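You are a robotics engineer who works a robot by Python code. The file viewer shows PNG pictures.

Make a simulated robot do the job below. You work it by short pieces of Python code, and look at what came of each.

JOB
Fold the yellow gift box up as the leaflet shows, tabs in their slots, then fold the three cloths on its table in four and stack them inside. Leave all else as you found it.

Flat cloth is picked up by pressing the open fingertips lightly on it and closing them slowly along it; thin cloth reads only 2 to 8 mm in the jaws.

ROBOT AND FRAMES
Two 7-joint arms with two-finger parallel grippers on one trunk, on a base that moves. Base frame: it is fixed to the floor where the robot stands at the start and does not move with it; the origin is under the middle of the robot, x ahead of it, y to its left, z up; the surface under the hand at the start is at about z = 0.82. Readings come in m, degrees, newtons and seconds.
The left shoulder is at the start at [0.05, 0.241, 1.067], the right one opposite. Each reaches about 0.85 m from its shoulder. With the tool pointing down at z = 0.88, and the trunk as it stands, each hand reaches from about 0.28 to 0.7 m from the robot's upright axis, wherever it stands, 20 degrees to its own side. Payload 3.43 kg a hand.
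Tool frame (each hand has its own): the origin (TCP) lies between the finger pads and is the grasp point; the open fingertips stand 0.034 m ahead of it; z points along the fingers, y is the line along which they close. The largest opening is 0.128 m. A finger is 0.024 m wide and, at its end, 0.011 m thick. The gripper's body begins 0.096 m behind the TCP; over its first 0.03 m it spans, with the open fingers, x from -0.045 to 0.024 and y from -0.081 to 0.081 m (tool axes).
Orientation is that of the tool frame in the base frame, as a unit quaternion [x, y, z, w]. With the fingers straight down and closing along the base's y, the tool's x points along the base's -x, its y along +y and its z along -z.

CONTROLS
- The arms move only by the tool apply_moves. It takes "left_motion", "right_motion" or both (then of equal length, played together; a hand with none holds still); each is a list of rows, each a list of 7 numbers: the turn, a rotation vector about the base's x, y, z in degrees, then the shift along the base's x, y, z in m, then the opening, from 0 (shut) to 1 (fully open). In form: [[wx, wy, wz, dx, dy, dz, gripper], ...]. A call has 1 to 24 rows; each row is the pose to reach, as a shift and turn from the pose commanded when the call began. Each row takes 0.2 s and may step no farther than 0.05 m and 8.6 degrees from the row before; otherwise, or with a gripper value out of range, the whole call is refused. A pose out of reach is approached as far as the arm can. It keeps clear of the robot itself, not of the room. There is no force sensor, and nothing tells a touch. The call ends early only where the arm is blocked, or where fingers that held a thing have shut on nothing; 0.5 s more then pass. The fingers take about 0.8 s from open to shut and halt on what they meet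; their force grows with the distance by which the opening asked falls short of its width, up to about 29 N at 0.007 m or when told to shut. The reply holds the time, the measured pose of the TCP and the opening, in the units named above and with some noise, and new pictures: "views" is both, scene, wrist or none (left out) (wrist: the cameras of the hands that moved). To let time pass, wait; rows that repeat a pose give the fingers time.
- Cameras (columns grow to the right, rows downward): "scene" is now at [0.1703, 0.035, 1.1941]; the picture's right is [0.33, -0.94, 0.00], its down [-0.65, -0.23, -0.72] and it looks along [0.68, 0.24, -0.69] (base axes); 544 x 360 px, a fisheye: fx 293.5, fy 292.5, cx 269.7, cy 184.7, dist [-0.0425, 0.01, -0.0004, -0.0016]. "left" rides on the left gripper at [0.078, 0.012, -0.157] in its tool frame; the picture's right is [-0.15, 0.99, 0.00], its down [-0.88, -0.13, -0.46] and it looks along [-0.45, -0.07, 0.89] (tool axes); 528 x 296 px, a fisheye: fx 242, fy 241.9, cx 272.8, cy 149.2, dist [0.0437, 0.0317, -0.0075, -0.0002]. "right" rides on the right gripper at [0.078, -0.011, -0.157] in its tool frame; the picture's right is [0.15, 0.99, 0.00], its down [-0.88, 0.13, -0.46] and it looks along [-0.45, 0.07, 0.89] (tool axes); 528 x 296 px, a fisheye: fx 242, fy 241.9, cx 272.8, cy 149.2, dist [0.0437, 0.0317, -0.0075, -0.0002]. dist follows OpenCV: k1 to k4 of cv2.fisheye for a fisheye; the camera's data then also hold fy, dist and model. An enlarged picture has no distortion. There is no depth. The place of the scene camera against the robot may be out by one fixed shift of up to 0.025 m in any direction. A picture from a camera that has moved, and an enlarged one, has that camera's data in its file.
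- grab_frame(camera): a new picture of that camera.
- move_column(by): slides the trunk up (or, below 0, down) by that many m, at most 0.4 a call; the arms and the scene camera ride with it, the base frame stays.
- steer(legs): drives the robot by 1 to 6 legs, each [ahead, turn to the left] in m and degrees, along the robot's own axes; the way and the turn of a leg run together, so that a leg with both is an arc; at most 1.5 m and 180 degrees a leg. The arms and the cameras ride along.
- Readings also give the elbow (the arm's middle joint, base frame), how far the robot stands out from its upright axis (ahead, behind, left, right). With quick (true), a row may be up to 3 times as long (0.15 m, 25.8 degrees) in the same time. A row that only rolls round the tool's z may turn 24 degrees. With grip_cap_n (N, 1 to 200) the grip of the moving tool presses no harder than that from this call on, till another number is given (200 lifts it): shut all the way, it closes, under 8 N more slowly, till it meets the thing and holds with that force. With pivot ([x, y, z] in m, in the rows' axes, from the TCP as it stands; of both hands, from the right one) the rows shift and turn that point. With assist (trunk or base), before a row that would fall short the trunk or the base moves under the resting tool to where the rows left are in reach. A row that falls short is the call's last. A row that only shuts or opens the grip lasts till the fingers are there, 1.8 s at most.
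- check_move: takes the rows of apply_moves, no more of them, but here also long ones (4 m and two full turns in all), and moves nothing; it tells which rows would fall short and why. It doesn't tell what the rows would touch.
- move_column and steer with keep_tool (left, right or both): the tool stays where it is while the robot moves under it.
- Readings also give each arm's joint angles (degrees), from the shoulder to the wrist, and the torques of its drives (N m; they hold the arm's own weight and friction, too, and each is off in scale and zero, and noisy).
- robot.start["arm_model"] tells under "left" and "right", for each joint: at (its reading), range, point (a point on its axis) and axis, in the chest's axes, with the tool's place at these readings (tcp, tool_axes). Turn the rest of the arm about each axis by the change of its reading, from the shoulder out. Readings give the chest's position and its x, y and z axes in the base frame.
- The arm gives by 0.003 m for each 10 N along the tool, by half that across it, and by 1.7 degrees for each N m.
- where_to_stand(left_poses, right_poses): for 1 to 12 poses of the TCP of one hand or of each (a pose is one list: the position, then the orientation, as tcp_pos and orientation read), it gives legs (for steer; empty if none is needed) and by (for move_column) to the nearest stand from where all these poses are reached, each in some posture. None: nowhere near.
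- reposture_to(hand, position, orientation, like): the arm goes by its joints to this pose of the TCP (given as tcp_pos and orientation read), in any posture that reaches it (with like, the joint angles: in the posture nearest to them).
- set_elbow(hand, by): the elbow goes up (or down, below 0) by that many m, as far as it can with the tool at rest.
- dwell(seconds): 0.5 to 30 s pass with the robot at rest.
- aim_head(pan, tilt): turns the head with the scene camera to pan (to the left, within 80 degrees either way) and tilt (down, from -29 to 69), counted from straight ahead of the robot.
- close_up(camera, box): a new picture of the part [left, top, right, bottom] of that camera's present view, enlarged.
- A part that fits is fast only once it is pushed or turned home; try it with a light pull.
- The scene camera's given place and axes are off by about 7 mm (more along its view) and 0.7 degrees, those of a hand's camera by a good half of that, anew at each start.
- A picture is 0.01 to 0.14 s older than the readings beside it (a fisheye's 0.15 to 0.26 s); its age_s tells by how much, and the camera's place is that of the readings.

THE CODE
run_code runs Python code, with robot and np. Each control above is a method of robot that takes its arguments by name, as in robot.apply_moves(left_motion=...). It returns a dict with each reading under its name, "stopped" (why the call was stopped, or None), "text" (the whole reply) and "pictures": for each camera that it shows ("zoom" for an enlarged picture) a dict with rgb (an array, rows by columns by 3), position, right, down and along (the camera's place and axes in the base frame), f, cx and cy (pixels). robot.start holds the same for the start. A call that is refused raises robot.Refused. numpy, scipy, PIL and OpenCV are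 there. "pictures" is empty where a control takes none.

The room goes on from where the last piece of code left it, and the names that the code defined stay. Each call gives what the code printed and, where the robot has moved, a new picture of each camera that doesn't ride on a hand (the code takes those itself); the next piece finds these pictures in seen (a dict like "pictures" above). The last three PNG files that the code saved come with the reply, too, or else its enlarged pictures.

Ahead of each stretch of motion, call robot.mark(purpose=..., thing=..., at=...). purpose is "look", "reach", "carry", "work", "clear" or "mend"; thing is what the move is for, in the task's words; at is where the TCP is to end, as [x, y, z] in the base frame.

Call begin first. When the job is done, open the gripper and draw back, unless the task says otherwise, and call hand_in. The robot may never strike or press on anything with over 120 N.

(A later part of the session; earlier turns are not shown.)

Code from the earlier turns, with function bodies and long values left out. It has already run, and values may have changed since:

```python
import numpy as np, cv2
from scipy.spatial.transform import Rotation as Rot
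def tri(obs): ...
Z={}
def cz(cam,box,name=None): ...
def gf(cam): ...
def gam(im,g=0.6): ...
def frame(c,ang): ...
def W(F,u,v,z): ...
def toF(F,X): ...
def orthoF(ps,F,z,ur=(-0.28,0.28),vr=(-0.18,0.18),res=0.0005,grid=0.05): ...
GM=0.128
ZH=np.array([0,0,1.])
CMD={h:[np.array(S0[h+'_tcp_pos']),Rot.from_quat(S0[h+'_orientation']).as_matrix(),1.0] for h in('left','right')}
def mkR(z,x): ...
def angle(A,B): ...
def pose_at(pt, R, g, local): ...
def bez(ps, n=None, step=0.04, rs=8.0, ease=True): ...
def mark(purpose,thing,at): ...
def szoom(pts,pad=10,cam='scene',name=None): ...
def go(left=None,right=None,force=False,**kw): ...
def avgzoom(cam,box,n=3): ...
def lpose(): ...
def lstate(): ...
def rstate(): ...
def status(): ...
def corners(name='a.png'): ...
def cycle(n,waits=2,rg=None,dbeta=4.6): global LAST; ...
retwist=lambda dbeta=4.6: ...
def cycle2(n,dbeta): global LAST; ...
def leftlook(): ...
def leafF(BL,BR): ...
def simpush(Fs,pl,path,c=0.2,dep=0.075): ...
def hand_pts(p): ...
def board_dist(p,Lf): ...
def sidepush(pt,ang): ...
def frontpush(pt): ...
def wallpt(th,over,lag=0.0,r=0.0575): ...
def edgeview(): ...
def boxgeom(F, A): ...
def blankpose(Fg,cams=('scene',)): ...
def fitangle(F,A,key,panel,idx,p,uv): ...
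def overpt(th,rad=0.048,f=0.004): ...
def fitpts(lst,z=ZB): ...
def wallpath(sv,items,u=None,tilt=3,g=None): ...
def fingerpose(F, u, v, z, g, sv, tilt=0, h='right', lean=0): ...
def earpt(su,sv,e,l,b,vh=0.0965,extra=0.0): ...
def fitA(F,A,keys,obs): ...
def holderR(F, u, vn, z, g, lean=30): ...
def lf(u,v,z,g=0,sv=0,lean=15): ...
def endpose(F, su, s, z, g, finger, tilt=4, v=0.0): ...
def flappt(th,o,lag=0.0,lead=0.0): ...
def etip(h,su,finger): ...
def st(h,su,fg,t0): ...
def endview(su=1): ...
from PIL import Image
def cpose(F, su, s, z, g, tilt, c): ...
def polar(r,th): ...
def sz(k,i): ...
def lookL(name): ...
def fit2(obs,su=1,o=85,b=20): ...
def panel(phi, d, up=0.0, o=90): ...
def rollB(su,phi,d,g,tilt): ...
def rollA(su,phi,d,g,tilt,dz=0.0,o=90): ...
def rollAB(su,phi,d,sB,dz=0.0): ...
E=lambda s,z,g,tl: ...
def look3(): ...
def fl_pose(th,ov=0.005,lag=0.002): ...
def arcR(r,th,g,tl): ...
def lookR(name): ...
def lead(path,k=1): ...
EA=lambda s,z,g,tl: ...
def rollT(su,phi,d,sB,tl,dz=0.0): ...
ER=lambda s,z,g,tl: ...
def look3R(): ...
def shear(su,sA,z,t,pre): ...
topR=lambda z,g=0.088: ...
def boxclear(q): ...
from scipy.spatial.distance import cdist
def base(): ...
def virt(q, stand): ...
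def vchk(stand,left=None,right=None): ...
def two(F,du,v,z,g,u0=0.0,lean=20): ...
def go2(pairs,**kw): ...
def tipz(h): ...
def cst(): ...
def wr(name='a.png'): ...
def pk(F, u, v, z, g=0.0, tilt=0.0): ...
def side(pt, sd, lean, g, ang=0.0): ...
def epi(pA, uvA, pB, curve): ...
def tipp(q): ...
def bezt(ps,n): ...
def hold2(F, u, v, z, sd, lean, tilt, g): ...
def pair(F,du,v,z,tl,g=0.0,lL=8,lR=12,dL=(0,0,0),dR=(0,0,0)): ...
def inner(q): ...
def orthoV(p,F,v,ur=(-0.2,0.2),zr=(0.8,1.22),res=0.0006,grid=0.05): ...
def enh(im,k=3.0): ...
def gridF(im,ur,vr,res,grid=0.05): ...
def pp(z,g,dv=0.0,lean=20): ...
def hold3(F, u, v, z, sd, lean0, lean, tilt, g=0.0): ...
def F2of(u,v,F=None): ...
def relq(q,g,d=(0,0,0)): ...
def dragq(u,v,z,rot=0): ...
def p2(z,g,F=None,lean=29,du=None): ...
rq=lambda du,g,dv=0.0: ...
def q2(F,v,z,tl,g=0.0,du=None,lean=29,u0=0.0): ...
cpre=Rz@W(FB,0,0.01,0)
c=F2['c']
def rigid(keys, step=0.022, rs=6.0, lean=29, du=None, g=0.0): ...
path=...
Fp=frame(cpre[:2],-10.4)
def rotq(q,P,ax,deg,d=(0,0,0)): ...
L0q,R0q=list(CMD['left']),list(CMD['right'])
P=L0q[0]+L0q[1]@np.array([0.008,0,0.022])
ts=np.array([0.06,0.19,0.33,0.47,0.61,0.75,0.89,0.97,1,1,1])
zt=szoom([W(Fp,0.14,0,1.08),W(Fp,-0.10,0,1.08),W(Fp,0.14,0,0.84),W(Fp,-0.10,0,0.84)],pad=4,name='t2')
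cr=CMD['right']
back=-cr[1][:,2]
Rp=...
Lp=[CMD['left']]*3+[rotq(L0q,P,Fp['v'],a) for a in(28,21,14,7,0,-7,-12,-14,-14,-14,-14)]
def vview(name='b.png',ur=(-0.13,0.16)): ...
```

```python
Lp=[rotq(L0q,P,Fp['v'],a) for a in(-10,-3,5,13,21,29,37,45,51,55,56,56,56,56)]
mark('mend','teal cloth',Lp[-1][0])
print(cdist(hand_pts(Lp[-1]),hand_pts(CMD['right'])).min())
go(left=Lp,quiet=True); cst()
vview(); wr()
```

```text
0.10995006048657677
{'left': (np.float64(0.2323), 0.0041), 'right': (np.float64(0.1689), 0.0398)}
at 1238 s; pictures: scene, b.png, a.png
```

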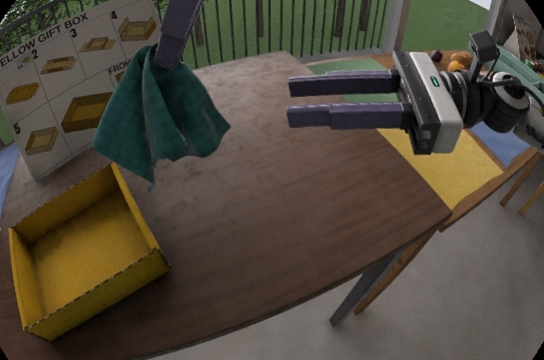

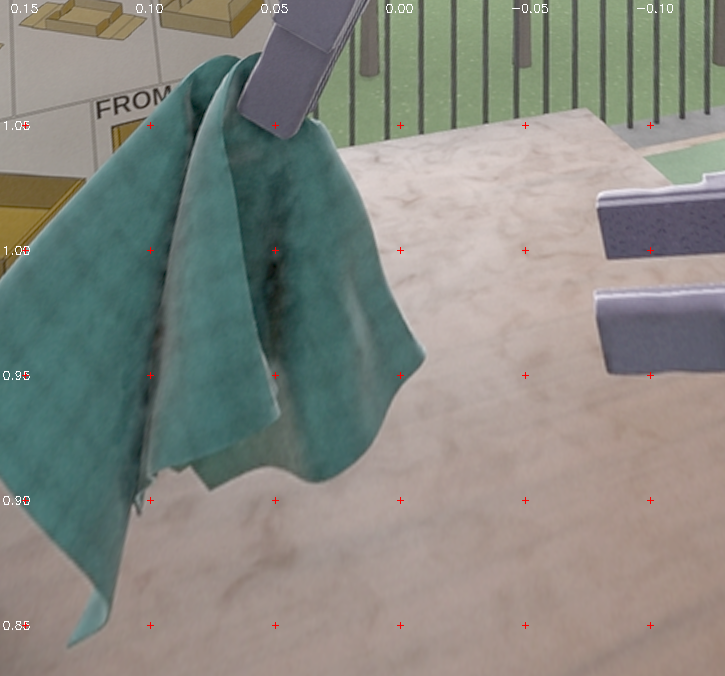

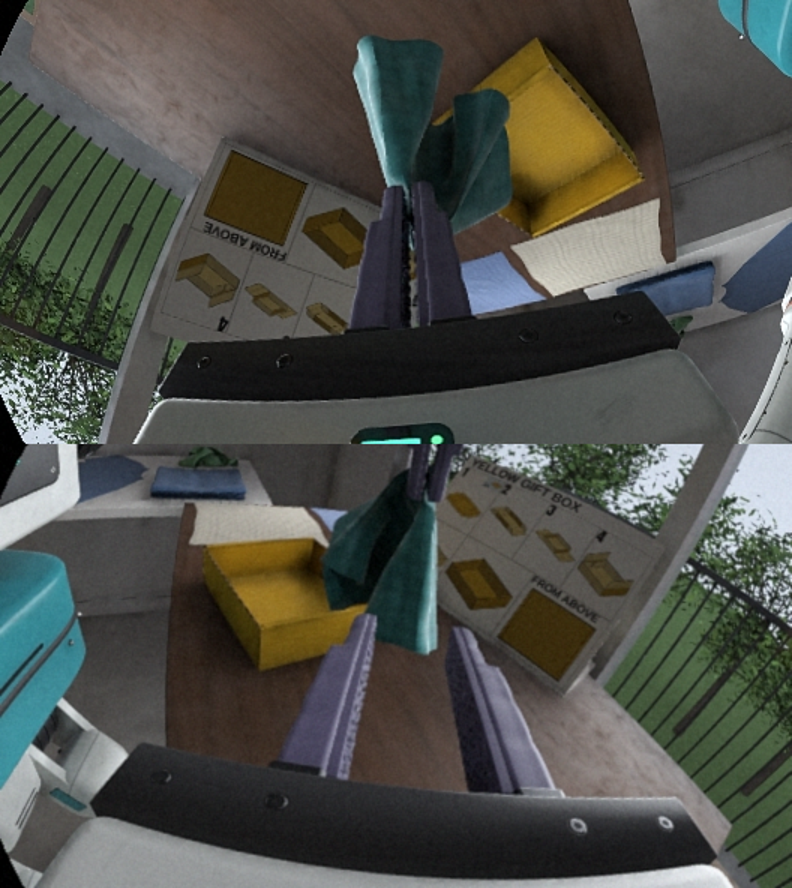

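```python
zt=szoom([W(Fp,0.19,0,1.09),W(Fp,-0.03,0,1.09),W(Fp,0.19,0,0.83),W(Fp,-0.03,0,0.83)],pad=2,name='v1'); Image.fromarray(gam(zt['rgb'])).save('a.png')
zz=cz('right',[205,15,310,150],'v2'); Image.fromarray(gam(zz['rgb'])).save('b.png')
z2=cz('left',[225,15,355,165],'v3'); Image.fromarray(gam(z2['rgb'])).save('c.png')
```

```text
at 1238 s; pictures: a.png, b.png, c.png
```

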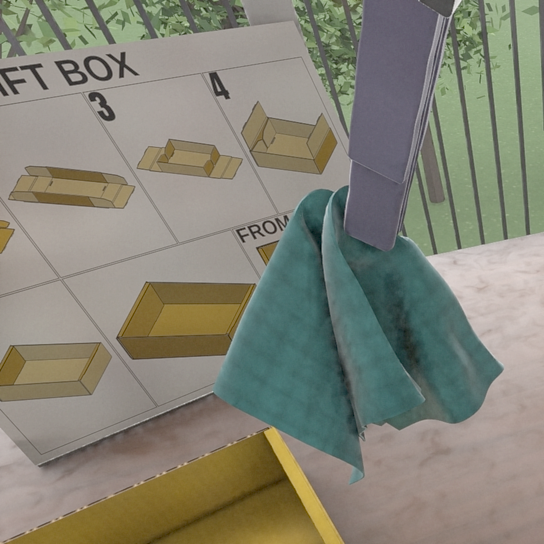

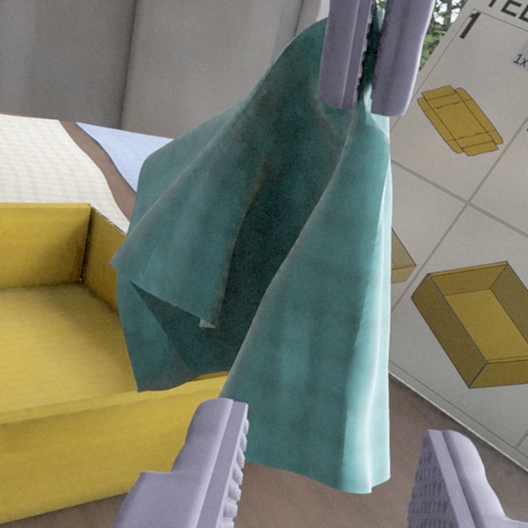

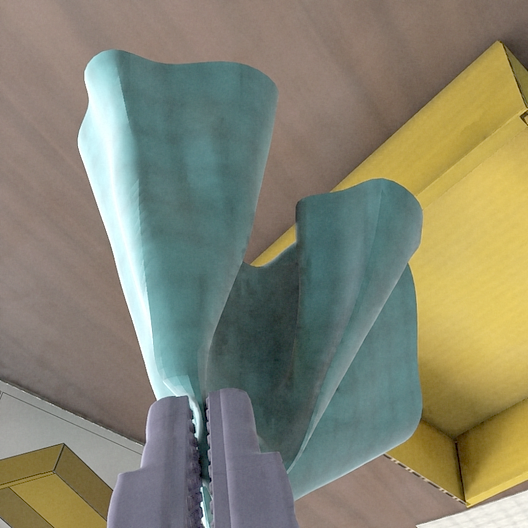

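```python
S={'low':(353,484),'low2':(363,470),'c2':(400,430),'c3':(362,439),'lt':(216,392),'pl':(425,399),'rt':(503,368),'rb':(455,423)}
Rr={'a':(137,392),'b':(207,327),'c':(112,262),'d':(143,165),'e':(370,492),'f':(228,380),'g':(388,480)}
Lc={'1':(100,52),'2':(275,88),'3':(378,180),'4':(420,215),'5':(418,420),'6':(300,200),'7':(80,140)}
for k,a in S.items():
    for nm,D,p in(('R',Rr,Z['v2']),('L',Lc,Z['v3'])):
        for j,b in D.items():
            X,res=tri([(Z['v1'],a),(p,b)]); t=toF(Fp,X)
            if res[0]<0.004 and X[2]>0.81 and np.linalg.norm(X-P)<0.23: print(k,nm,j,t.round(3),round(res[0],4),np.linalg.norm(X-P).round(3))
```

```text
low R a [ 0.101 -0.052  0.907] 0.002 0.174
low L 3 [ 0.095 -0.058  0.909] 0.0031 0.173
low L 4 [ 0.091 -0.073  0.932] 0.0036 0.157
low L 6 [ 0.12  -0.021  0.868] 0.0007 0.212
low2 R a [ 0.09  -0.051  0.916] 0.0008 0.162
low2 L 3 [ 0.085 -0.058  0.923] 0.0024 0.157
low2 L 4 [ 0.081 -0.072  0.945] 0.0039 0.143
low2 L 6 [ 0.106 -0.024  0.887] 0.0013 0.189
c2 L 3 [ 0.053 -0.059  0.962] 0.0015 0.117
c3 L 4 [ 0.071 -0.07   0.966] 0.0009 0.122
lt R d [ 0.141 -0.061  0.996] 0.003 0.132
lt L 5 [ 0.14  -0.061  0.999] 0.001 0.13
pl R c [ 0.028 -0.069  0.995] 0.0009 0.096
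pl R f [ 0.043 -0.023  0.954] 0.0006 0.112
pl L 3 [ 0.034 -0.059  0.987] 0.0032 0.095
rt R c [-0.016 -0.069  1.014] 0.001 0.102
rt R f [-0.013 -0.032  0.984] 0.0008 0.102
rt L 1 [-0.006  0.019  0.945] 0.0034 0.131
rb R a [ 0.019 -0.054  0.958] 0.0013 0.12
rb L 2 [ 0.026 -0.03   0.937] 0.0017 0.131
at 1238 s; pictures: none, as the robot has not moved
```

```python
def Lq(yaw,a,d): return rotq(rotq(L0q,P,Fp['v'],a),P,ZH,yaw,d)
dd=np.array([0.0,0.0,0.015])
ts=np.linspace(0,1,15)[1:]; ts=(ts-0.5*np.sin(2*np.pi*ts)/(2*np.pi))
Lp=[Lq(88*t,56-14*t,dd*t) for t in ts]
cp=P+dd+(-0.048*Fp['u']-0.055*Fp['v'])+[0,0,-0.158]; print(cp)
qR=side(cp-0.07*Fp['u']+[0,0,0.015],-1,80,0.05,ang=-10.4)
Rp=bezt([CMD['right'],side(cp-0.11*Fp['u']+0.03*Fp['v']+[0,0,0.03],-1,80,0.05,ang=-10.4),qR],len(Lp))
print([cdist(hand_pts(a),hand_pts(b)).min().round(3) for a,b in zip(Lp,Rp)])
mark('mend','corner of the teal cloth',qR[0])
go(left=Lp+[Lp[-1]]*2,right=Rp+[qR]*2); cst()
zt=szoom([cp+[0.03,0.12,0.17],cp+[0.03,-0.06,0.17],cp+[0,0.1,-0.03],cp+[0,-0.07,-0.03]],pad=2,name='v1'); Image.fromarray(gam(zt['rgb'])).save('a.png')
zz=cz('right',[200,0,370,150],'v2'); Image.fromarray(gam(zz['rgb'])).save('b.png')
```

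```text
[ 0.39965563 -0.0425183   0.92175039]
[np.float64(0.115), np.float64(0.123), np.float64(0.132), np.float64(0.138), np.float64(0.144), np.float64(0.155), np.float64(0.158), np.float64(0.16), np.float64(0.162), np.float64(0.163), np.float64(0.163), np.float64(0.163), np.float64(0.162), np.float64(0.161)]
Traceback (most recent call last):
  File "code203", line 11, in <module>
    go(left=Lp+[Lp[-1]]*2,right=Rp+[qR]*2); cst()
    ~~^^^^^^^^^^^^^^^^^^^^^^^^^^^^^^^^^^^^
  File "code23", line 12, in go
    r=_go(**P,**kw)
  File "code11", line 47, in go
    r=robot.apply_moves(**a,views=views,**kw); LAST=r
Refused: row 6 steps farther than a row can; nothing moved
at 1238 s; pictures: scene
```

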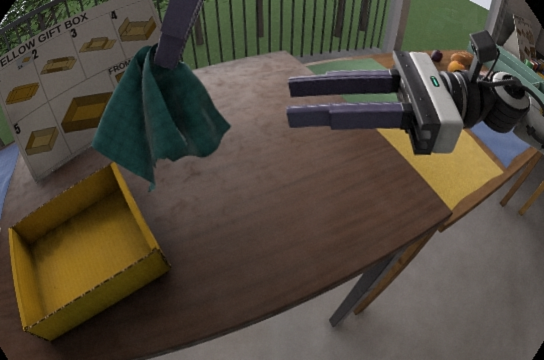

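```python
def ease(n):
    w=np.ones(n); w[0]=0.5; w[-1]=0.5; return np.cumsum(w)/w.sum()
Lp=[Lq(88*t,56-14*t,dd*t) for t in ease(13)]
Rp=bezt([CMD['right'],side(cp-0.11*Fp['u']+0.03*Fp['v']+[0,0,0.03],-1,80,0.05,ang=-10.4),qR],len(Lp))
go(left=Lp+[Lp[-1]]*3,right=Rp+[qR]*3); cst()
zt=szoom([cp+[0.03,0.12,0.17],cp+[0.03,-0.06,0.17],cp+[0,0.1,-0.03],cp+[0,-0.07,-0.03]],pad=2,name='v1'); Image.fromarray(gam(zt['rgb'])).save('a.png')
zz=cz('right',[200,0,370,150],'v2'); Image.fromarray(gam(zz['rgb'])).save('b.png')
```

```text
t 1241.3
left tcp [ 0.4581 -0.0077  1.103 ] err mm [-0.6 -0.   0.3] deg 0.11 gap 0.0039 q [137.5, -1.7, -128.4, 54.0, -31.8, 110.8, 31.5]
right tcp [ 0.3804 -0.1439  0.9427] err mm [-0.6  0.4  0. ] deg 0.31 gap 0.0506 q [68.0, 65.7, -80.2, 114.2, -20.9, 41.2, -87.7]
{'left': (np.float64(0.2468), 0.0039), 'right': (np.float64(0.1042), 0.0506)}
at 1242 s; pictures: scene, a.png, b.png
```

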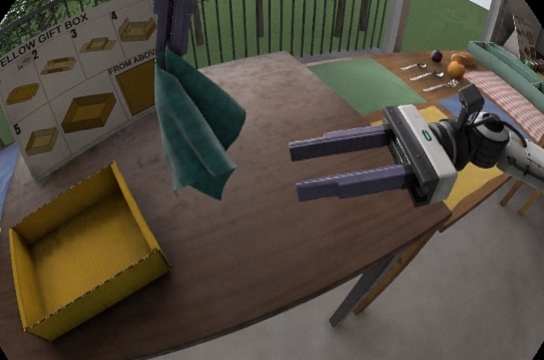

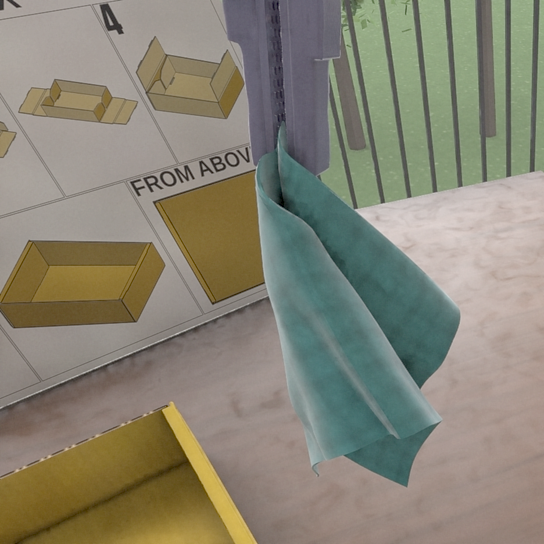

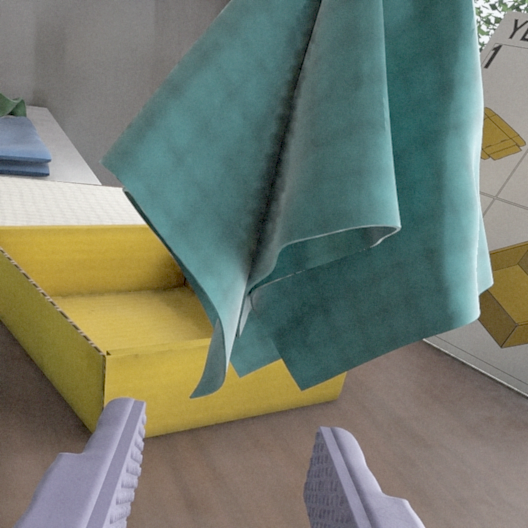

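```python
S={'c':(407,487),'cu':(318,477),'lt':(441,421),'pl':(461,313),'e':(345,457)}
Rr={'a':(191,397),'b':(302,389),'c':(240,377),'d':(240,337),'lt':(101,162),'pl':(399,228),'k':(214,340),'m':(125,190)}
for k,a in S.items():
    for j,b in Rr.items():
        X,res=tri([(Z['v1'],a),(Z['v2'],b)]); t=toF(Fp,X)
        if res[0]<0.004 and X[2]>0.81 and np.linalg.norm(X-P-dd)<0.23: print(k,j,t.round(3),X.round(4),round(res[0],4),np.linalg.norm(X-P-dd).round(3))
print(toF(Fp,tipp(CMD['right'])))
```

```text
c a [ 0.01  -0.073  0.906] [ 0.3891 -0.0252  0.9056] 0.0016 0.19
cu c [ 0.071 -0.048  0.889] [0.4247 0.0303 0.8893] 0.0014 0.197
cu k [ 0.064 -0.065  0.911] [0.4065 0.0257 0.9109] 0.0016 0.181
lt c [-0.014 -0.052  0.934] [ 0.405  -0.0534  0.934 ] 0.0028 0.164
lt d [-0.014 -0.058  0.946] [ 0.3994 -0.0522  0.9464] 0.0017 0.155
lt lt [-0.02 -0.11  1.  ] [ 0.3473 -0.0481  0.9995] 0.0005 0.147
lt k [-0.016 -0.064  0.948] [ 0.3926 -0.0524  0.9476] 0.0024 0.157
lt m [-0.019 -0.102  0.992] [ 0.3548 -0.0486  0.9921] 0.0009 0.145
e c [ 0.05  -0.047  0.902] [0.4213 0.0091 0.9022] 0.0019 0.183
e d [ 0.047 -0.055  0.92 ] [0.4133 0.0077 0.9196] 0.0038 0.168
e lt [ 0.024 -0.118  0.99 ] [ 0.3472 -0.0037  0.9904] 0.0018 0.146
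e k [ 0.044 -0.063  0.922] [0.4045 0.0062 0.9216] 0.0015 0.169
e m [ 0.027 -0.109  0.981] [ 0.3563 -0.0022  0.9811] 0.0023 0.145
[-0.07467468 -0.05919808  0.93675039]
at 1242 s; pictures: none, as the robot has not moved
```

```python
sq=lambda u,v,z,g: side(W(Fp,u,v,z),-1,80,g,ang=-10.4)
Rp=bez([CMD['right'],sq(-0.03,-0.072,0.916,0.044),sq(0.030,-0.072,0.916,0.04)],6,step=0.025)
Rp+=[sq(0.0305+0.0003*i,-0.072,0.916,g) for i,g in enumerate((0.025,0.01,0,0,0,0))]
mark('mend','corner of the teal cloth',Rp[-1][0])
go(right=Rp); cst()
zt=szoom([cp+[0.03,0.12,0.17],cp+[0.03,-0.06,0.17],cp+[0,0.1,-0.03],cp+[0,-0.07,-0.03]],pad=2,name='v1'); Image.fromarray(gam(zt['rgb'])).save('a.png')
zz=cz('right',[200,40,350,180],'v2'); Image.fromarray(gam(zz['rgb'])).save('b.png')
```

```text
t 1250.1
right tcp [ 0.3882 -0.0377  0.9219] err mm [ 0.6 -0.6 -0. ] deg 0.34 gap 0.0021 q [69.4, 49.9, -86.3, 115.9, -30.0, 24.0, -80.1]
{'left': (np.float64(0.2467), 0.0039), 'right': (np.float64(0.0835), 0.0021)}
at 1250 s; pictures: scene, a.png, b.png
```

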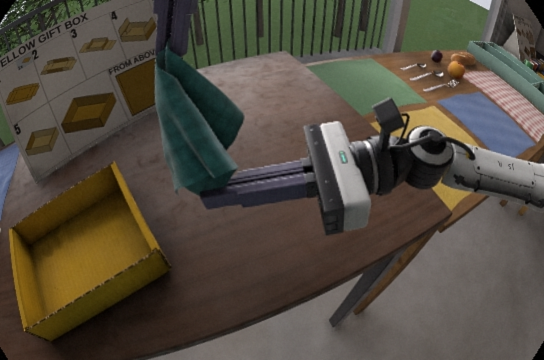

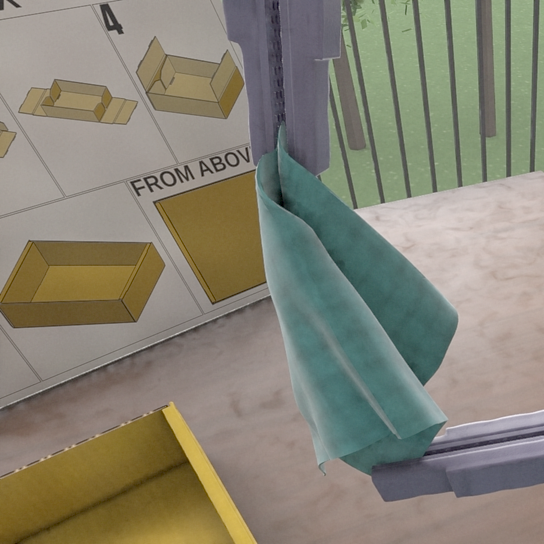

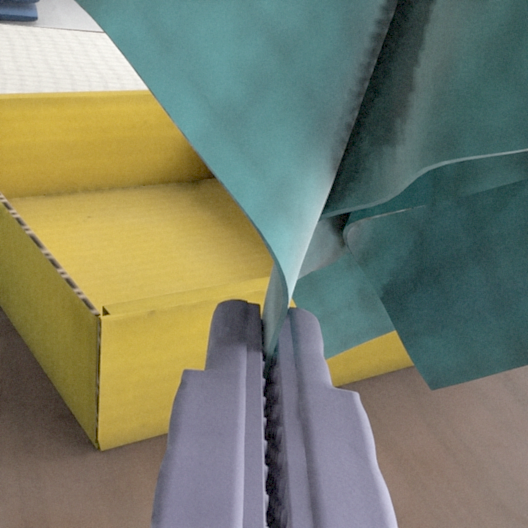

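```python
sR=lambda u,v,z,lean: side(W(Fp,u,v,z),-1,lean,0,ang=-10.4)
sL=lambda u,v,z,lean,g: side(W(Fp,u,v,z),1,lean,g,ang=-10.4)
Rp=bez([CMD['right'],sR(-0.08,-0.08,0.93,70),sR(-0.11,-0.05,1.06,50)],step=0.03)
cl=CMD['left']; Lp=[cl]*(len(Rp)-2)+[relq(cl,0.03)]*2
print([np.linalg.norm(tipp(a)-tipp(b)).round(3) for a,b in zip(Lp,Rp)])
R2=bez([Rp[-1],sR(-0.12,-0.04,1.13,42),sR(-0.12,-0.04,1.21,30)],step=0.025)
w1=sL(0.07,-0.04,0.97,65,0.05)
L2=[relq(cl,0.035,(0,0,0.004))]+bez([relq(cl,0.035,(0,0,0.004)),relq(cl,0.04,0.05*Fp['u']+[0,0,0.05]),sL(0.13,-0.03,1.06,35,0.05),w1],step=0.035,rs=8.4)
R2=R2+[R2[-1]]*(len(L2)-len(R2))
print(len(Rp),len(R2),len(L2),[cdist(hand_pts(a),hand_pts(b)).min().round(3) for a,b in zip(Lp+L2,Rp+R2)],[boxclear(a) for a in L2])
mark('mend','teal cloth',R2[-1][0])
go(left=Lp+L2,right=Rp+R2); cst()
zt=szoom([W(Fp,0.03,-0.04,1.14),W(Fp,-0.22,-0.04,1.14),W(Fp,0.03,-0.04,0.80),W(Fp,-0.22,-0.04,0.80)],pad=2,name='v1'); Image.fromarray(gam(zt['rgb'])).save('a.png')
Image.fromarray(gam(gf('left')['rgb'])).resize((1056,592)).save('b.png')
```

```text
[np.float64(0.165), np.float64(0.165), np.float64(0.165), np.float64(0.164), np.float64(0.162), np.float64(0.16), np.float64(0.159), np.float64(0.16), np.float64(0.161)]
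9 16 16 [np.float64(0.147), np.float64(0.146), np.float64(0.145), np.float64(0.143), np.float64(0.139), np.float64(0.135), np.float64(0.128), np.float64(0.119), np.float64(0.117), np.float64(0.115), np.float64(0.12), np.float64(0.123), np.float64(0.124), np.float64(0.131), np.float64(0.142), np.float64(0.159), np.float64(0.169), np.float64(0.181), np.float64(0.196), np.float64(0.214), np.float64(0.233), np.float64(0.253), np.float64(0.274), np.float64(0.289), np.float64(0.293)] [None, None, np.float64(1.229), np.float64(1.222), np.float64(1.212), np.float64(1.199), np.float64(1.185), np.float64(1.139), np.float64(1.127), np.float64(1.113), np.float64(1.064), np.float64(1.049), np.float64(1.032), np.float64(1.011), np.float64(0.986), np.float64(0.973)]
t 1256.2
left tcp [0.4376 0.0573 0.9844] err mm [ 0.  -0.5  0. ] deg 0.3 gap 0.0504 q [106.6, 69.0, -107.0, 109.4, -23.9, 53.0, -74.4]
right tcp [ 0.3945 -0.1762  1.2393] err mm [-0.2 -0.1 -0.1] deg 0.29 gap 0.0021 q [134.9, 31.1, -89.1, 67.9, -38.7, 101.5, -34.5]
{'left': (np.float64(0.1384), 0.0504), 'right': (np.float64(0.3831), 0.0021)}
at 1258 s; pictures: scene, a.png, b.png
```

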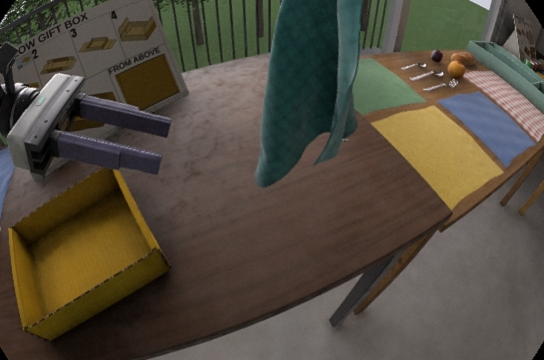

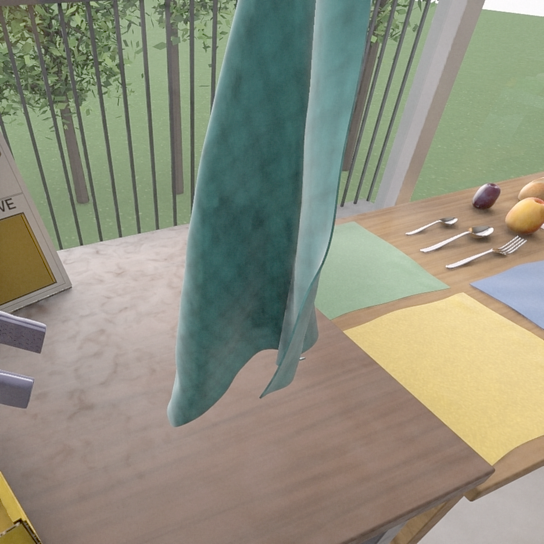

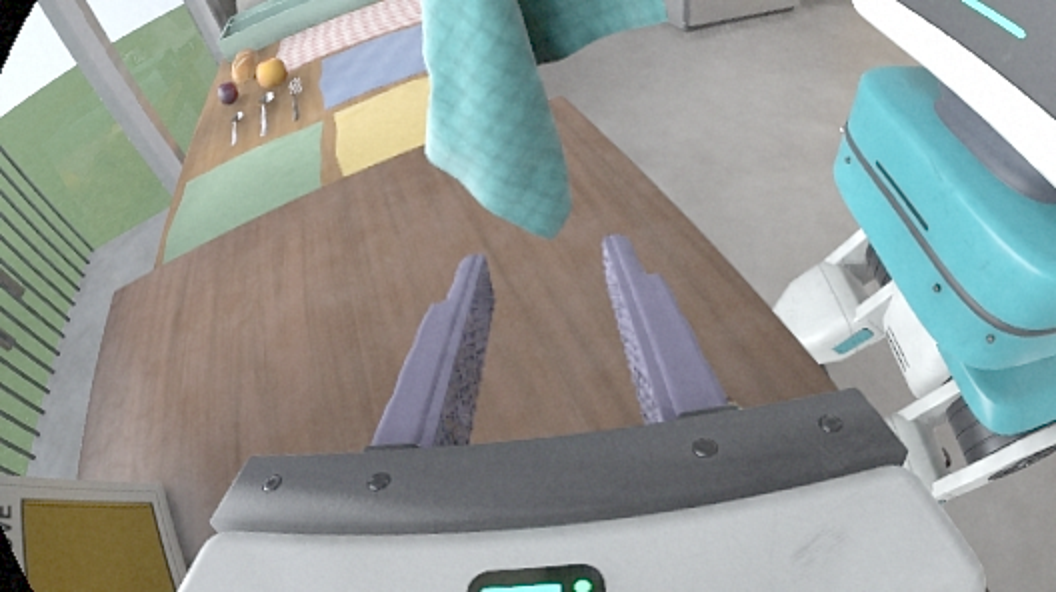

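```python
LAST=robot.dwell(seconds=1.0)
zt=szoom([W(Fp,0.03,-0.04,1.14),W(Fp,-0.22,-0.04,1.14),W(Fp,0.03,-0.04,0.80),W(Fp,-0.22,-0.04,0.80)],pad=2,name='v1'); Image.fromarray(gam(zt['rgb'])).save('a.png')
zz=cz('left',[200,0,360,130],'v2'); Image.fromarray(gam(zz['rgb'])).save('b.png')
z3=gf('right'); Z['v3']=z3; Image.fromarray(gam(z3['rgb'])).resize((1056,592)).save('c.png')
```

```text
at 1261 s; pictures: scene, a.png, b.png, c.png
```

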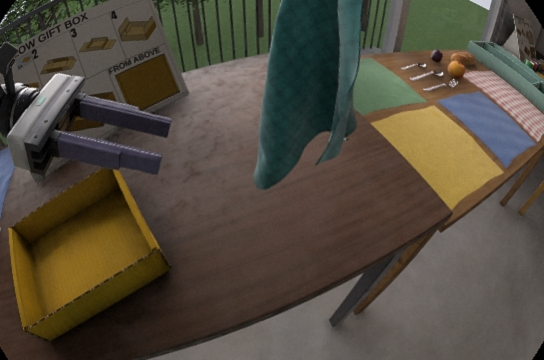

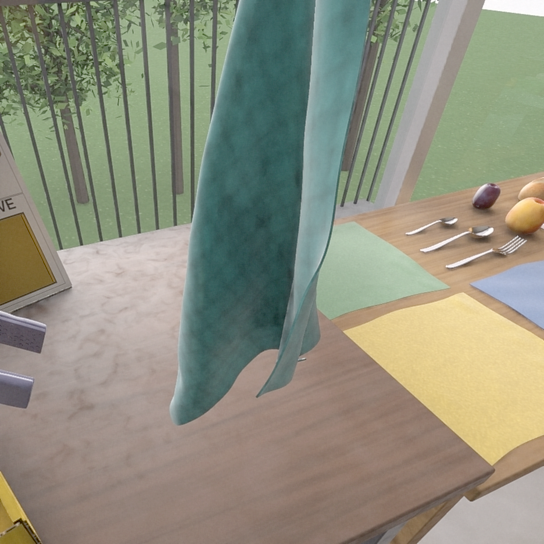

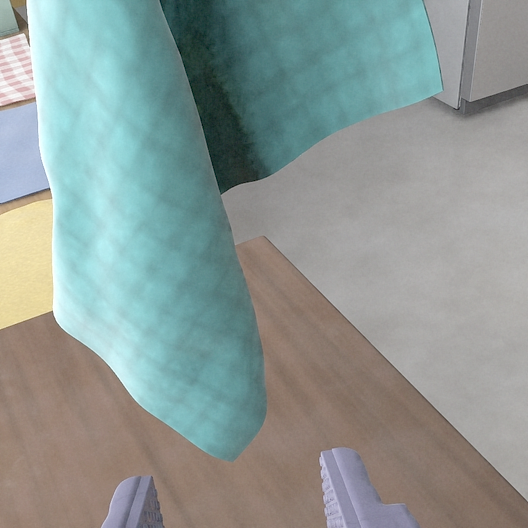

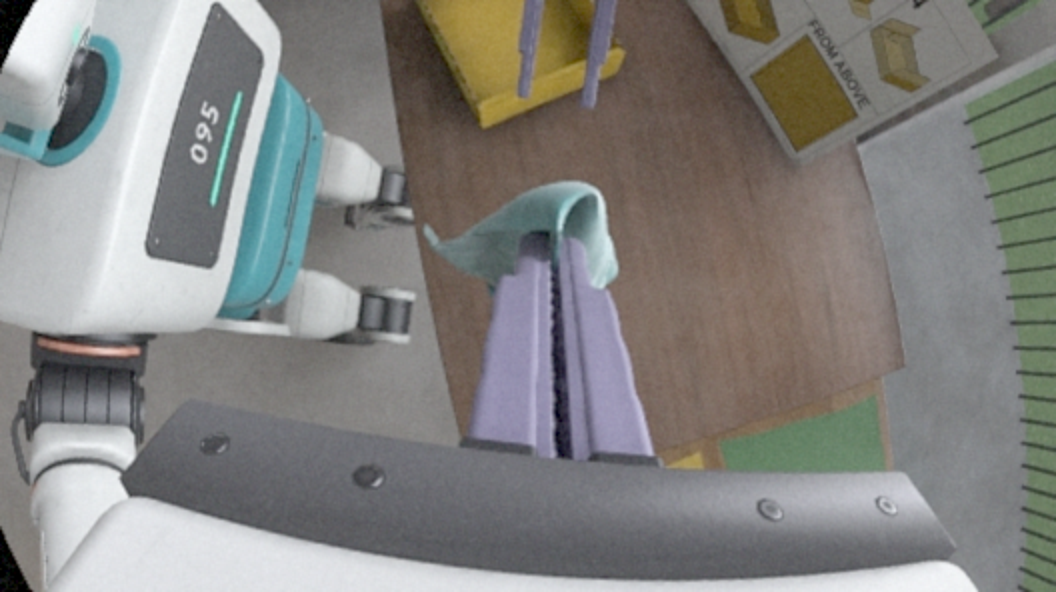

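```python
X,res=tri([(Z['v1'],(257,397)),(Z['v2'],(443,91)),(Z['v3'],(425/2,228/2))]); print(toF(Fp,X).round(4),X.round(4),np.round(res,4)); CX=X
for uv in((425,0),(434,45)): print('up',uv,toF(Fp,epi(Z['v2'],uv,Z['v1'],[(257,397),(275,365),(292,325),(305,292),(322,262),(335,220)])[0]).round(3))
for uv in((390,108),(335,133),(270,175),(222,193)): print('bot',uv,toF(Fp,epi(Z['v2'],uv,Z['v1'],[(257,397),(290,383),(300,358),(317,343),(320,330)])[0]).round(3),epi(Z['v2'],uv,Z['v1'],[(257,397),(290,383),(300,358),(317,343),(320,330)])[1])
X,res=tri([(Z['v1'],(180,425)),(Z['v2'],(232,461))]); print('low',toF(Fp,X).round(4),np.round(res,4))
print(toF(Fp,tipp(CMD['right'])))
```

```text
[-0.0807 -0.1321  1.0171] [ 0.3142 -0.1041  1.0171] [0.0028 0.0015 0.0022]
up (425, 0) [-0.093 -0.127  1.042]
up (434, 45) [-0.088 -0.13   1.029]
bot (390, 108) [-0.097 -0.117  1.006] 0.0
bot (335, 133) [-0.115 -0.096  0.993] 0.0002
bot (270, 175) [-0.129 -0.066  0.974] 0.0
bot (222, 193) [-0.14  -0.042  0.963] 0.0
low [-0.0428 -0.0283  0.872 ] [0.0009 0.0009]
[-0.12 -0.04  1.21]
at 1261 s; pictures: none, as the robot has not moved
```

```python
cr=list(CMD['right']); PR=tipp(cr); dd=0.015*Fp['v']
Rp=[rotq(cr,PR,ZH,-45*t,dd*t) for t in ease(8)]
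Rm=Rot.from_euler('z',-45,degrees=True).as_matrix(); cp=PR+dd+Rm@(CX-PR); print(toF(Fp,cp))
qL=side(cp+0.05*Fp['u']+[0,0,0.02],1,70,0.05,ang=-10.4)
Lp=bezt([CMD['left'],qL],8)
mark('mend','corner of the teal cloth',qL[0])
go(left=Lp+[qL]*2,right=Rp+[Rp[-1]]*2); LAST=robot.dwell(seconds=1.5)
zt=szoom([cp+[0,0.08,0.07],cp+[0,-0.12,0.07],cp+[0,0.08,-0.08],cp+[0,-0.12,-0.08]],pad=2,name='v1'); Image.fromarray(gam(zt['rgb'])).save('a.png')
zz=cz('left',[200,0,360,150],'v2'); Image.fromarray(gam(zz['rgb'])).save('b.png')
z3=gf('right'); Z['v3']=z3; Image.fromarray(gam(z3['rgb'])).resize((1056,592)).save('c.png')
```

```text
[-0.02702938 -0.06234067  1.01712839]
t 1262.9
left tcp [0.4074 0.0163 1.0493] err mm [ 0.1 -0.4  0.5] deg 0.12 gap 0.0504 q [111.9, 66.9, -104.0, 115.3, -19.7, 47.3, -67.1]
right tcp [ 0.3984 -0.1722  1.2396] err mm [-0.1 -0.4  0.2] deg 0.26 gap 0.0021 q [148.4, 34.0, -99.0, 84.9, -48.5, 87.4, 12.4]
at 1265 s; pictures: scene, a.png, b.png, c.png
```

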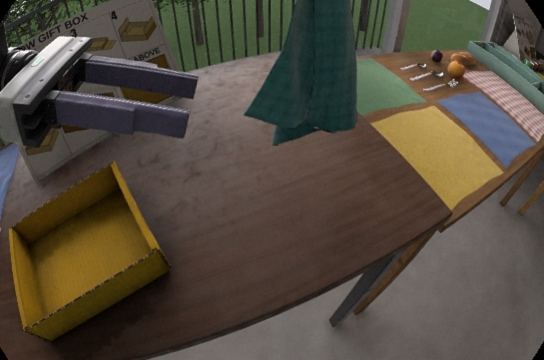

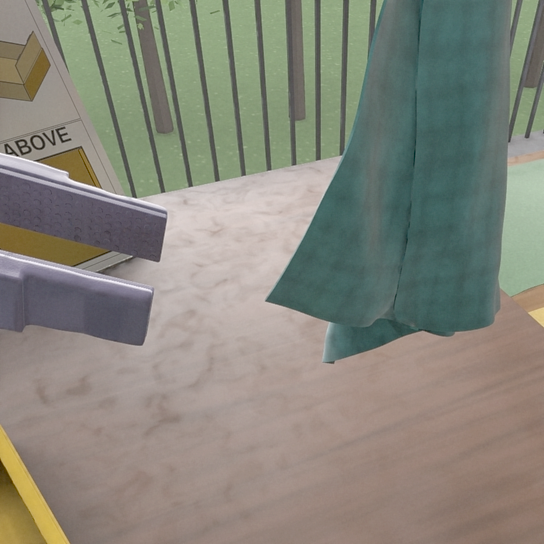

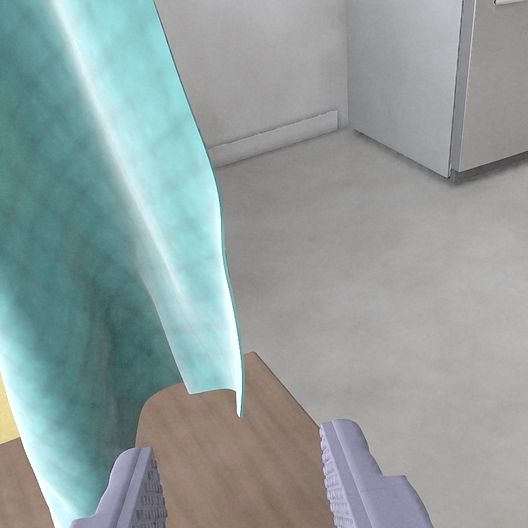

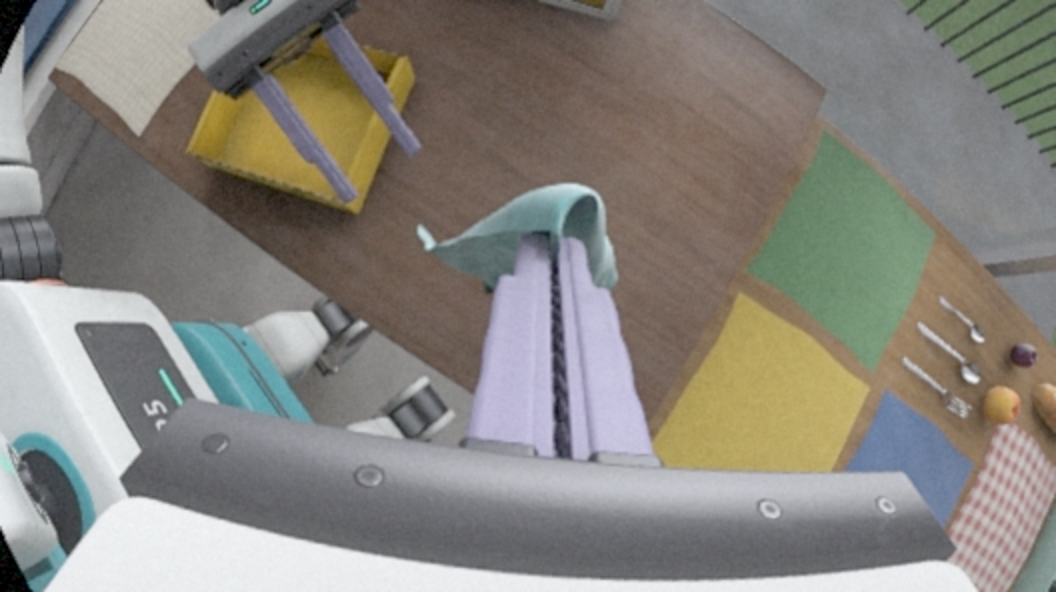

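```python
X,res=tri([(Z['v1'],(265,300)),(Z['v2'],(241,417)),(Z['v3'],(419/2,226/2))]); t=toF(Fp,X); print(t.round(4),np.round(res,4))
sq=lambda u,v,z,g: side(W(Fp,u,v,z),1,70,g,ang=-10.4)
ut,vt,zt_=t[0]-0.027,t[1]+0.002,t[2]+0.001
Lp=bez([CMD['left'],sq(t[0]+0.015,vt,zt_+0.014,0.044),sq(ut,vt,zt_,0.04)],5,step=0.025)
Lp+=[sq(ut-0.0003*i,vt,zt_,g) for i,g in enumerate((0.02,0,0,0,0))]
mark('mend','corner of the teal cloth',Lp[-1][0])
go(left=Lp); cst()
zt=szoom([cp+[0,0.08,0.07],cp+[0,-0.12,0.07],cp+[0,0.08,-0.08],cp+[0,-0.12,-0.08]],pad=2,name='v1'); Image.fromarray(gam(zt['rgb'])).save('a.png')
zz=cz('left',[200,20,360,170],'v2'); Image.fromarray(gam(zz['rgb'])).save('b.png')
```

```text
[-0.0254 -0.0619  1.0188] [0.0035 0.0017 0.0025]
t 1267.7
left tcp [ 0.3955 -0.0594  1.0313] err mm [-0.4 -0.3 -0.1] deg 0.26 gap 0.0018 q [109.8, 55.0, -105.1, 116.8, -20.7, 33.7, -65.1]
{'left': (np.float64(0.1875), 0.0018), 'right': (np.float64(0.3832), 0.0021)}
at 1268 s; pictures: scene, a.png, b.png
```

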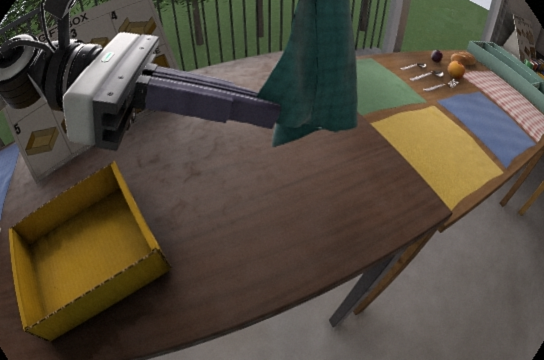

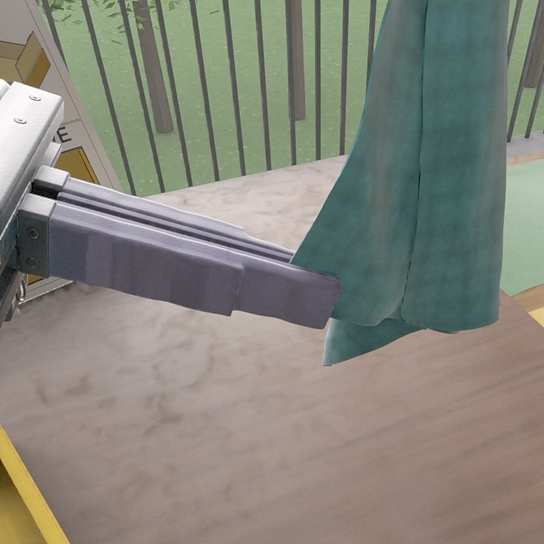

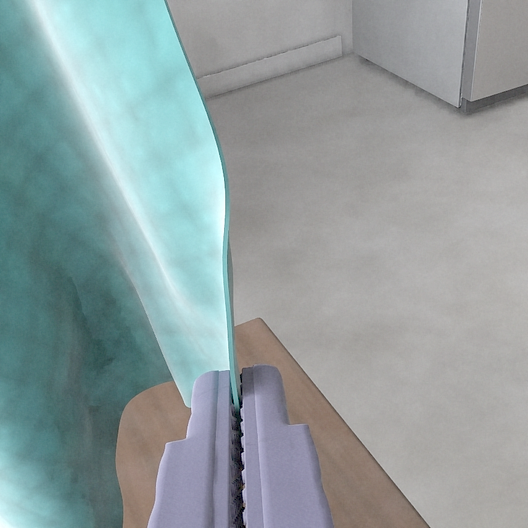

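```python
def tq(F,u,v,z,R,g=0.0): return pose_at(W(F,u,v,z),R,g/GM,[0,0,0.034])
def RL(F,lean,tilt): return hold2(F,0,0,0,1,lean,tilt,0)[1]
def RRs(F,lean,tilt):
    a=np.radians(lean); return Rot.from_rotvec(-np.radians(tilt)*F['u']).as_matrix()@mkR(np.sin(a)*F['u']-np.cos(a)*ZH,F['v'])
def cpair(F,du,v,z,tl,g=0.0,lL=10,lR=40,dvR=0.0,dzR=0.0): return tq(F,du,v,z,RL(F,lL,tl),g),tq(F,-du,v+dvR,z+dzR,RRs(F,lR,tl*0.5),g)
F1=frame((0.46,-0.15),-35)
top=cpair(F1,0.127,-0.04,1.13,10)
m=(side(W(Fp,0.05,-0.03,1.06),1,40,0,ang=-15),rotq(CMD['right'],tipp(CMD['right']),ZH,-30,-0.03*ZH-0.02*Fp['u']))
n=14; Lp=bezt([CMD['left'],m[0],top[0]],n); Rp=bezt([CMD['right'],m[1],top[1]],n)
print([np.linalg.norm(tipp(a)-tipp(b)).round(3) for a,b in zip(Lp,Rp)],[cdist(hand_pts(a),hand_pts(b)).min().round(3) for a,b in zip(Lp,Rp)])
seq=[(-0.08,1.11,10),(0.0,1.04,15),(0.075,0.96,25),(0,0.89,28),(-0.06,0.835,30)]
print(vchk(base(),[top[0]]+[cpair(F1,0.127,v,z,t)[0] for v,z,t in seq],[top[1]]+[cpair(F1,0.127,v,z,t)[1] for v,z,t in seq]))
mark('mend','teal cloth',top[0][0])
go(left=Lp+[top[0]]*2,right=Rp+[top[1]]*2); cst()
zt=szoom([W(F1,0.17,-0.04,1.16),W(F1,-0.17,-0.04,1.16),W(F1,0.16,-0.04,0.83),W(F1,-0.16,-0.04,0.83)],pad=4,name='t2'); Image.fromarray(gam(orthoV(zt,F1,-0.04))).save('b.png')
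wr()
```

```text
[np.float64(0.202), np.float64(0.199), np.float64(0.197), np.float64(0.196), np.float64(0.196), np.float64(0.198), np.float64(0.2), np.float64(0.205), np.float64(0.21), np.float64(0.217), np.float64(0.226), np.float64(0.236), np.float64(0.248), np.float64(0.254)] [np.float64(0.183), np.float64(0.179), np.float64(0.178), np.float64(0.177), np.float64(0.177), np.float64(0.177), np.float64(0.174), np.float64(0.174), np.float64(0.176), np.float64(0.18), np.float64(0.186), np.float64(0.192), np.float64(0.201), np.float64(0.205)]
right hand would fall short: row 6 (row 6: joint 4 at its end (1 is at the shoulder); short by 0.025 m and 0.0 degrees; the last pose is in reach with the trunk moved by 0.1 m; with assist the robot looks for a place from which the rows are in reach)
t 1271.1
left tcp [ 0.4965 -0.0172  1.1639] err mm [-2.2 -2.3  0.9] deg 0.32 gap 0.0018 q [137.3, 16.5, -109.1, 61.6, -42.2, 95.5, -70.4]
right tcp [ 0.3405 -0.2459  1.1558] err mm [ 0.5  1.8 -0.1] deg 0.52 gap 0.0018 q [149.4, 65.1, -105.5, 111.9, -46.0, 75.7, 76.0]
{'left': (np.float64(0.3081), 0.0018), 'right': (np.float64(0.3082), 0.0018)}
at 1273 s; pictures: scene, b.png, a.png
```

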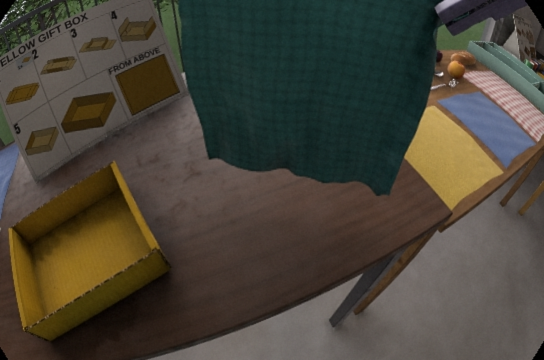

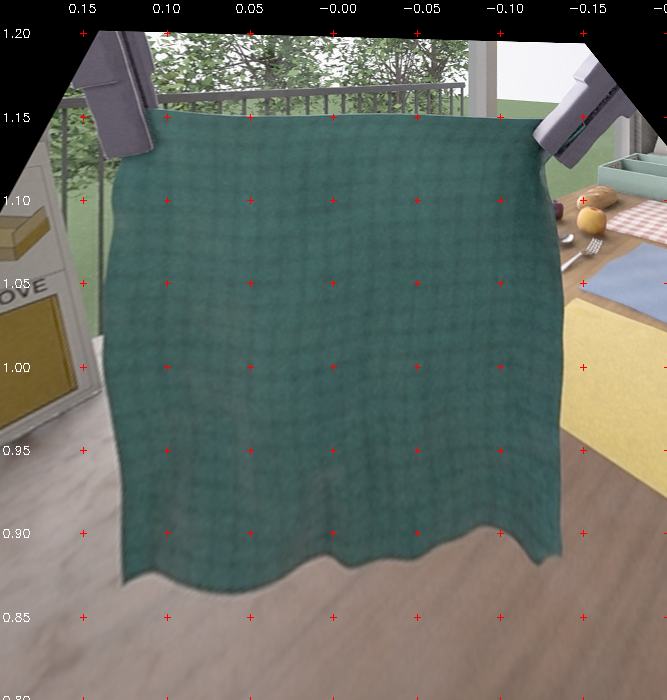

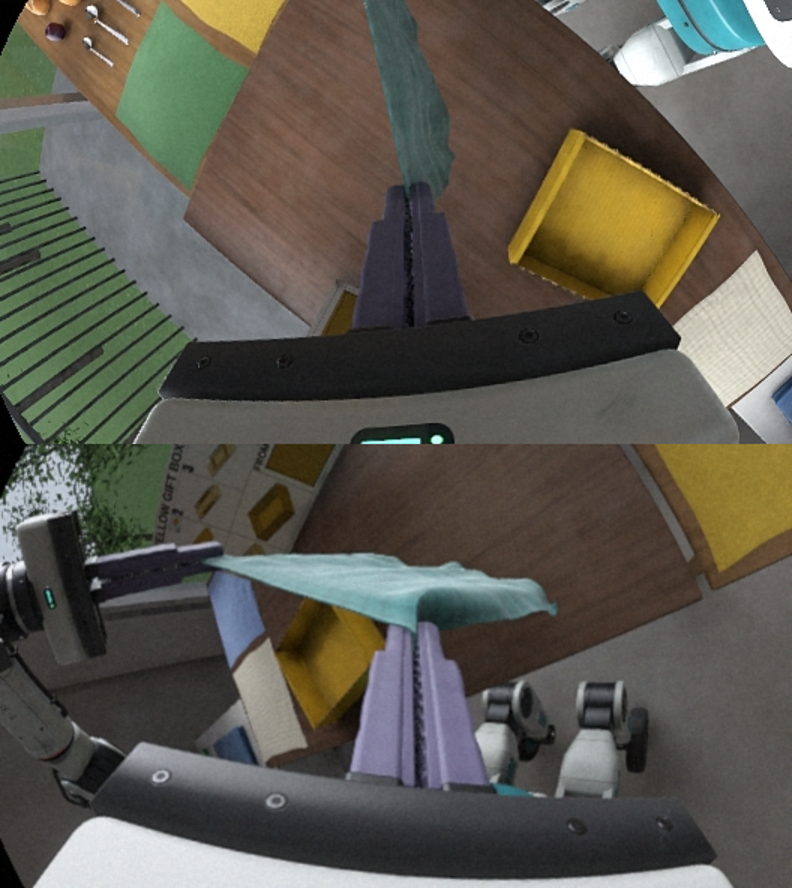

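```python
F1=frame((0.475,-0.14),-32)
def cpair(F,du,v,z,tl,g=0.0,lL=10,lR=32,dvR=0.0,dzR=0.0,dvL=0.0,u0=0.0): return tq(F,u0+du,v+dvL,z,RL(F,lL,tl),g),tq(F,u0-du,v+dvR,z+dzR,RRs(F,lR,tl*0.3),g)
s0=cpair(F1,0.125,-0.10,1.105,10,dzR=-0.004)
Lp=bezt([CMD['left'],cpair(F1,0.125,-0.10,1.135,10)[0],s0[0]],6); Rp=bezt([CMD['right'],cpair(F1,0.125,-0.10,1.135,10)[1],s0[1]],6)
pts=[(-0.095,1.092,10),(-0.078,1.075,11),(-0.056,1.058,12),(-0.033,1.039,14),(-0.01,1.019,16),(0.013,0.998,18),(0.036,0.977,21),(0.056,0.958,23),(0.070,0.945,25),(0.074,0.938,25),(0.068,0.933,25),(0.052,0.924,26),(0.033,0.910,27),(0.013,0.894,28),(-0.007,0.877,29),(-0.023,0.863,30),(-0.031,0.856,30),(-0.031,0.856,30)]
pr_=[cpair(F1,0.125,v,z,t,dzR=-0.004*min(1,(z-0.85)/0.1)) for v,z,t in pts]
fin=cpair(F1,0.125,-0.07,0.832,30)
print(vchk(base(),Lp[-1:]+[p_[0] for p_ in pr_[::2]]+[fin[0]],Rp[-1:]+[p_[1] for p_ in pr_[::2]]+[fin[1]]))
mark('work','teal cloth',fin[0][0])
go(left=Lp+[p_[0] for p_ in pr_],right=Rp+[p_[1] for p_ in pr_]); cst()
pl,pr=wr()
zt=szoom([W(F1,0.17,-0.11,0.82),W(F1,-0.17,-0.11,0.82),W(F1,0.17,0.1,0.82),W(F1,-0.17,0.1,0.82)],pad=2,name='t2'); Image.fromarray(zt['rgb']).save('b.png')
Image.fromarray(np.hstack([orthoF(p_,F1,0.822,(-0.19,0.19),(-0.13,0.12),0.0007) for p_ in(pl,pr)])).save('c.png')
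```

```text
every row is in reach
t 1278.6
left tcp [ 0.5041 -0.0053  0.8863] err mm [ 0.2 -1.6  1.3] deg 0.37 gap 0.0018 q [121.7, 37.4, -124.2, 114.9, -91.9, 41.1, -36.2]
right tcp [ 0.3689 -0.2409  0.8849] err mm [-0.2  1.6  0.7] deg 0.67 gap 0.0018 q [122.9, 68.5, -123.5, 132.4, -87.1, 47.1, 81.2]
{'left': (np.float64(0.0348), 0.0018), 'right': (np.float64(0.0339), 0.0018)}
at 1279 s; pictures: scene, a.png, b.png, c.png
```

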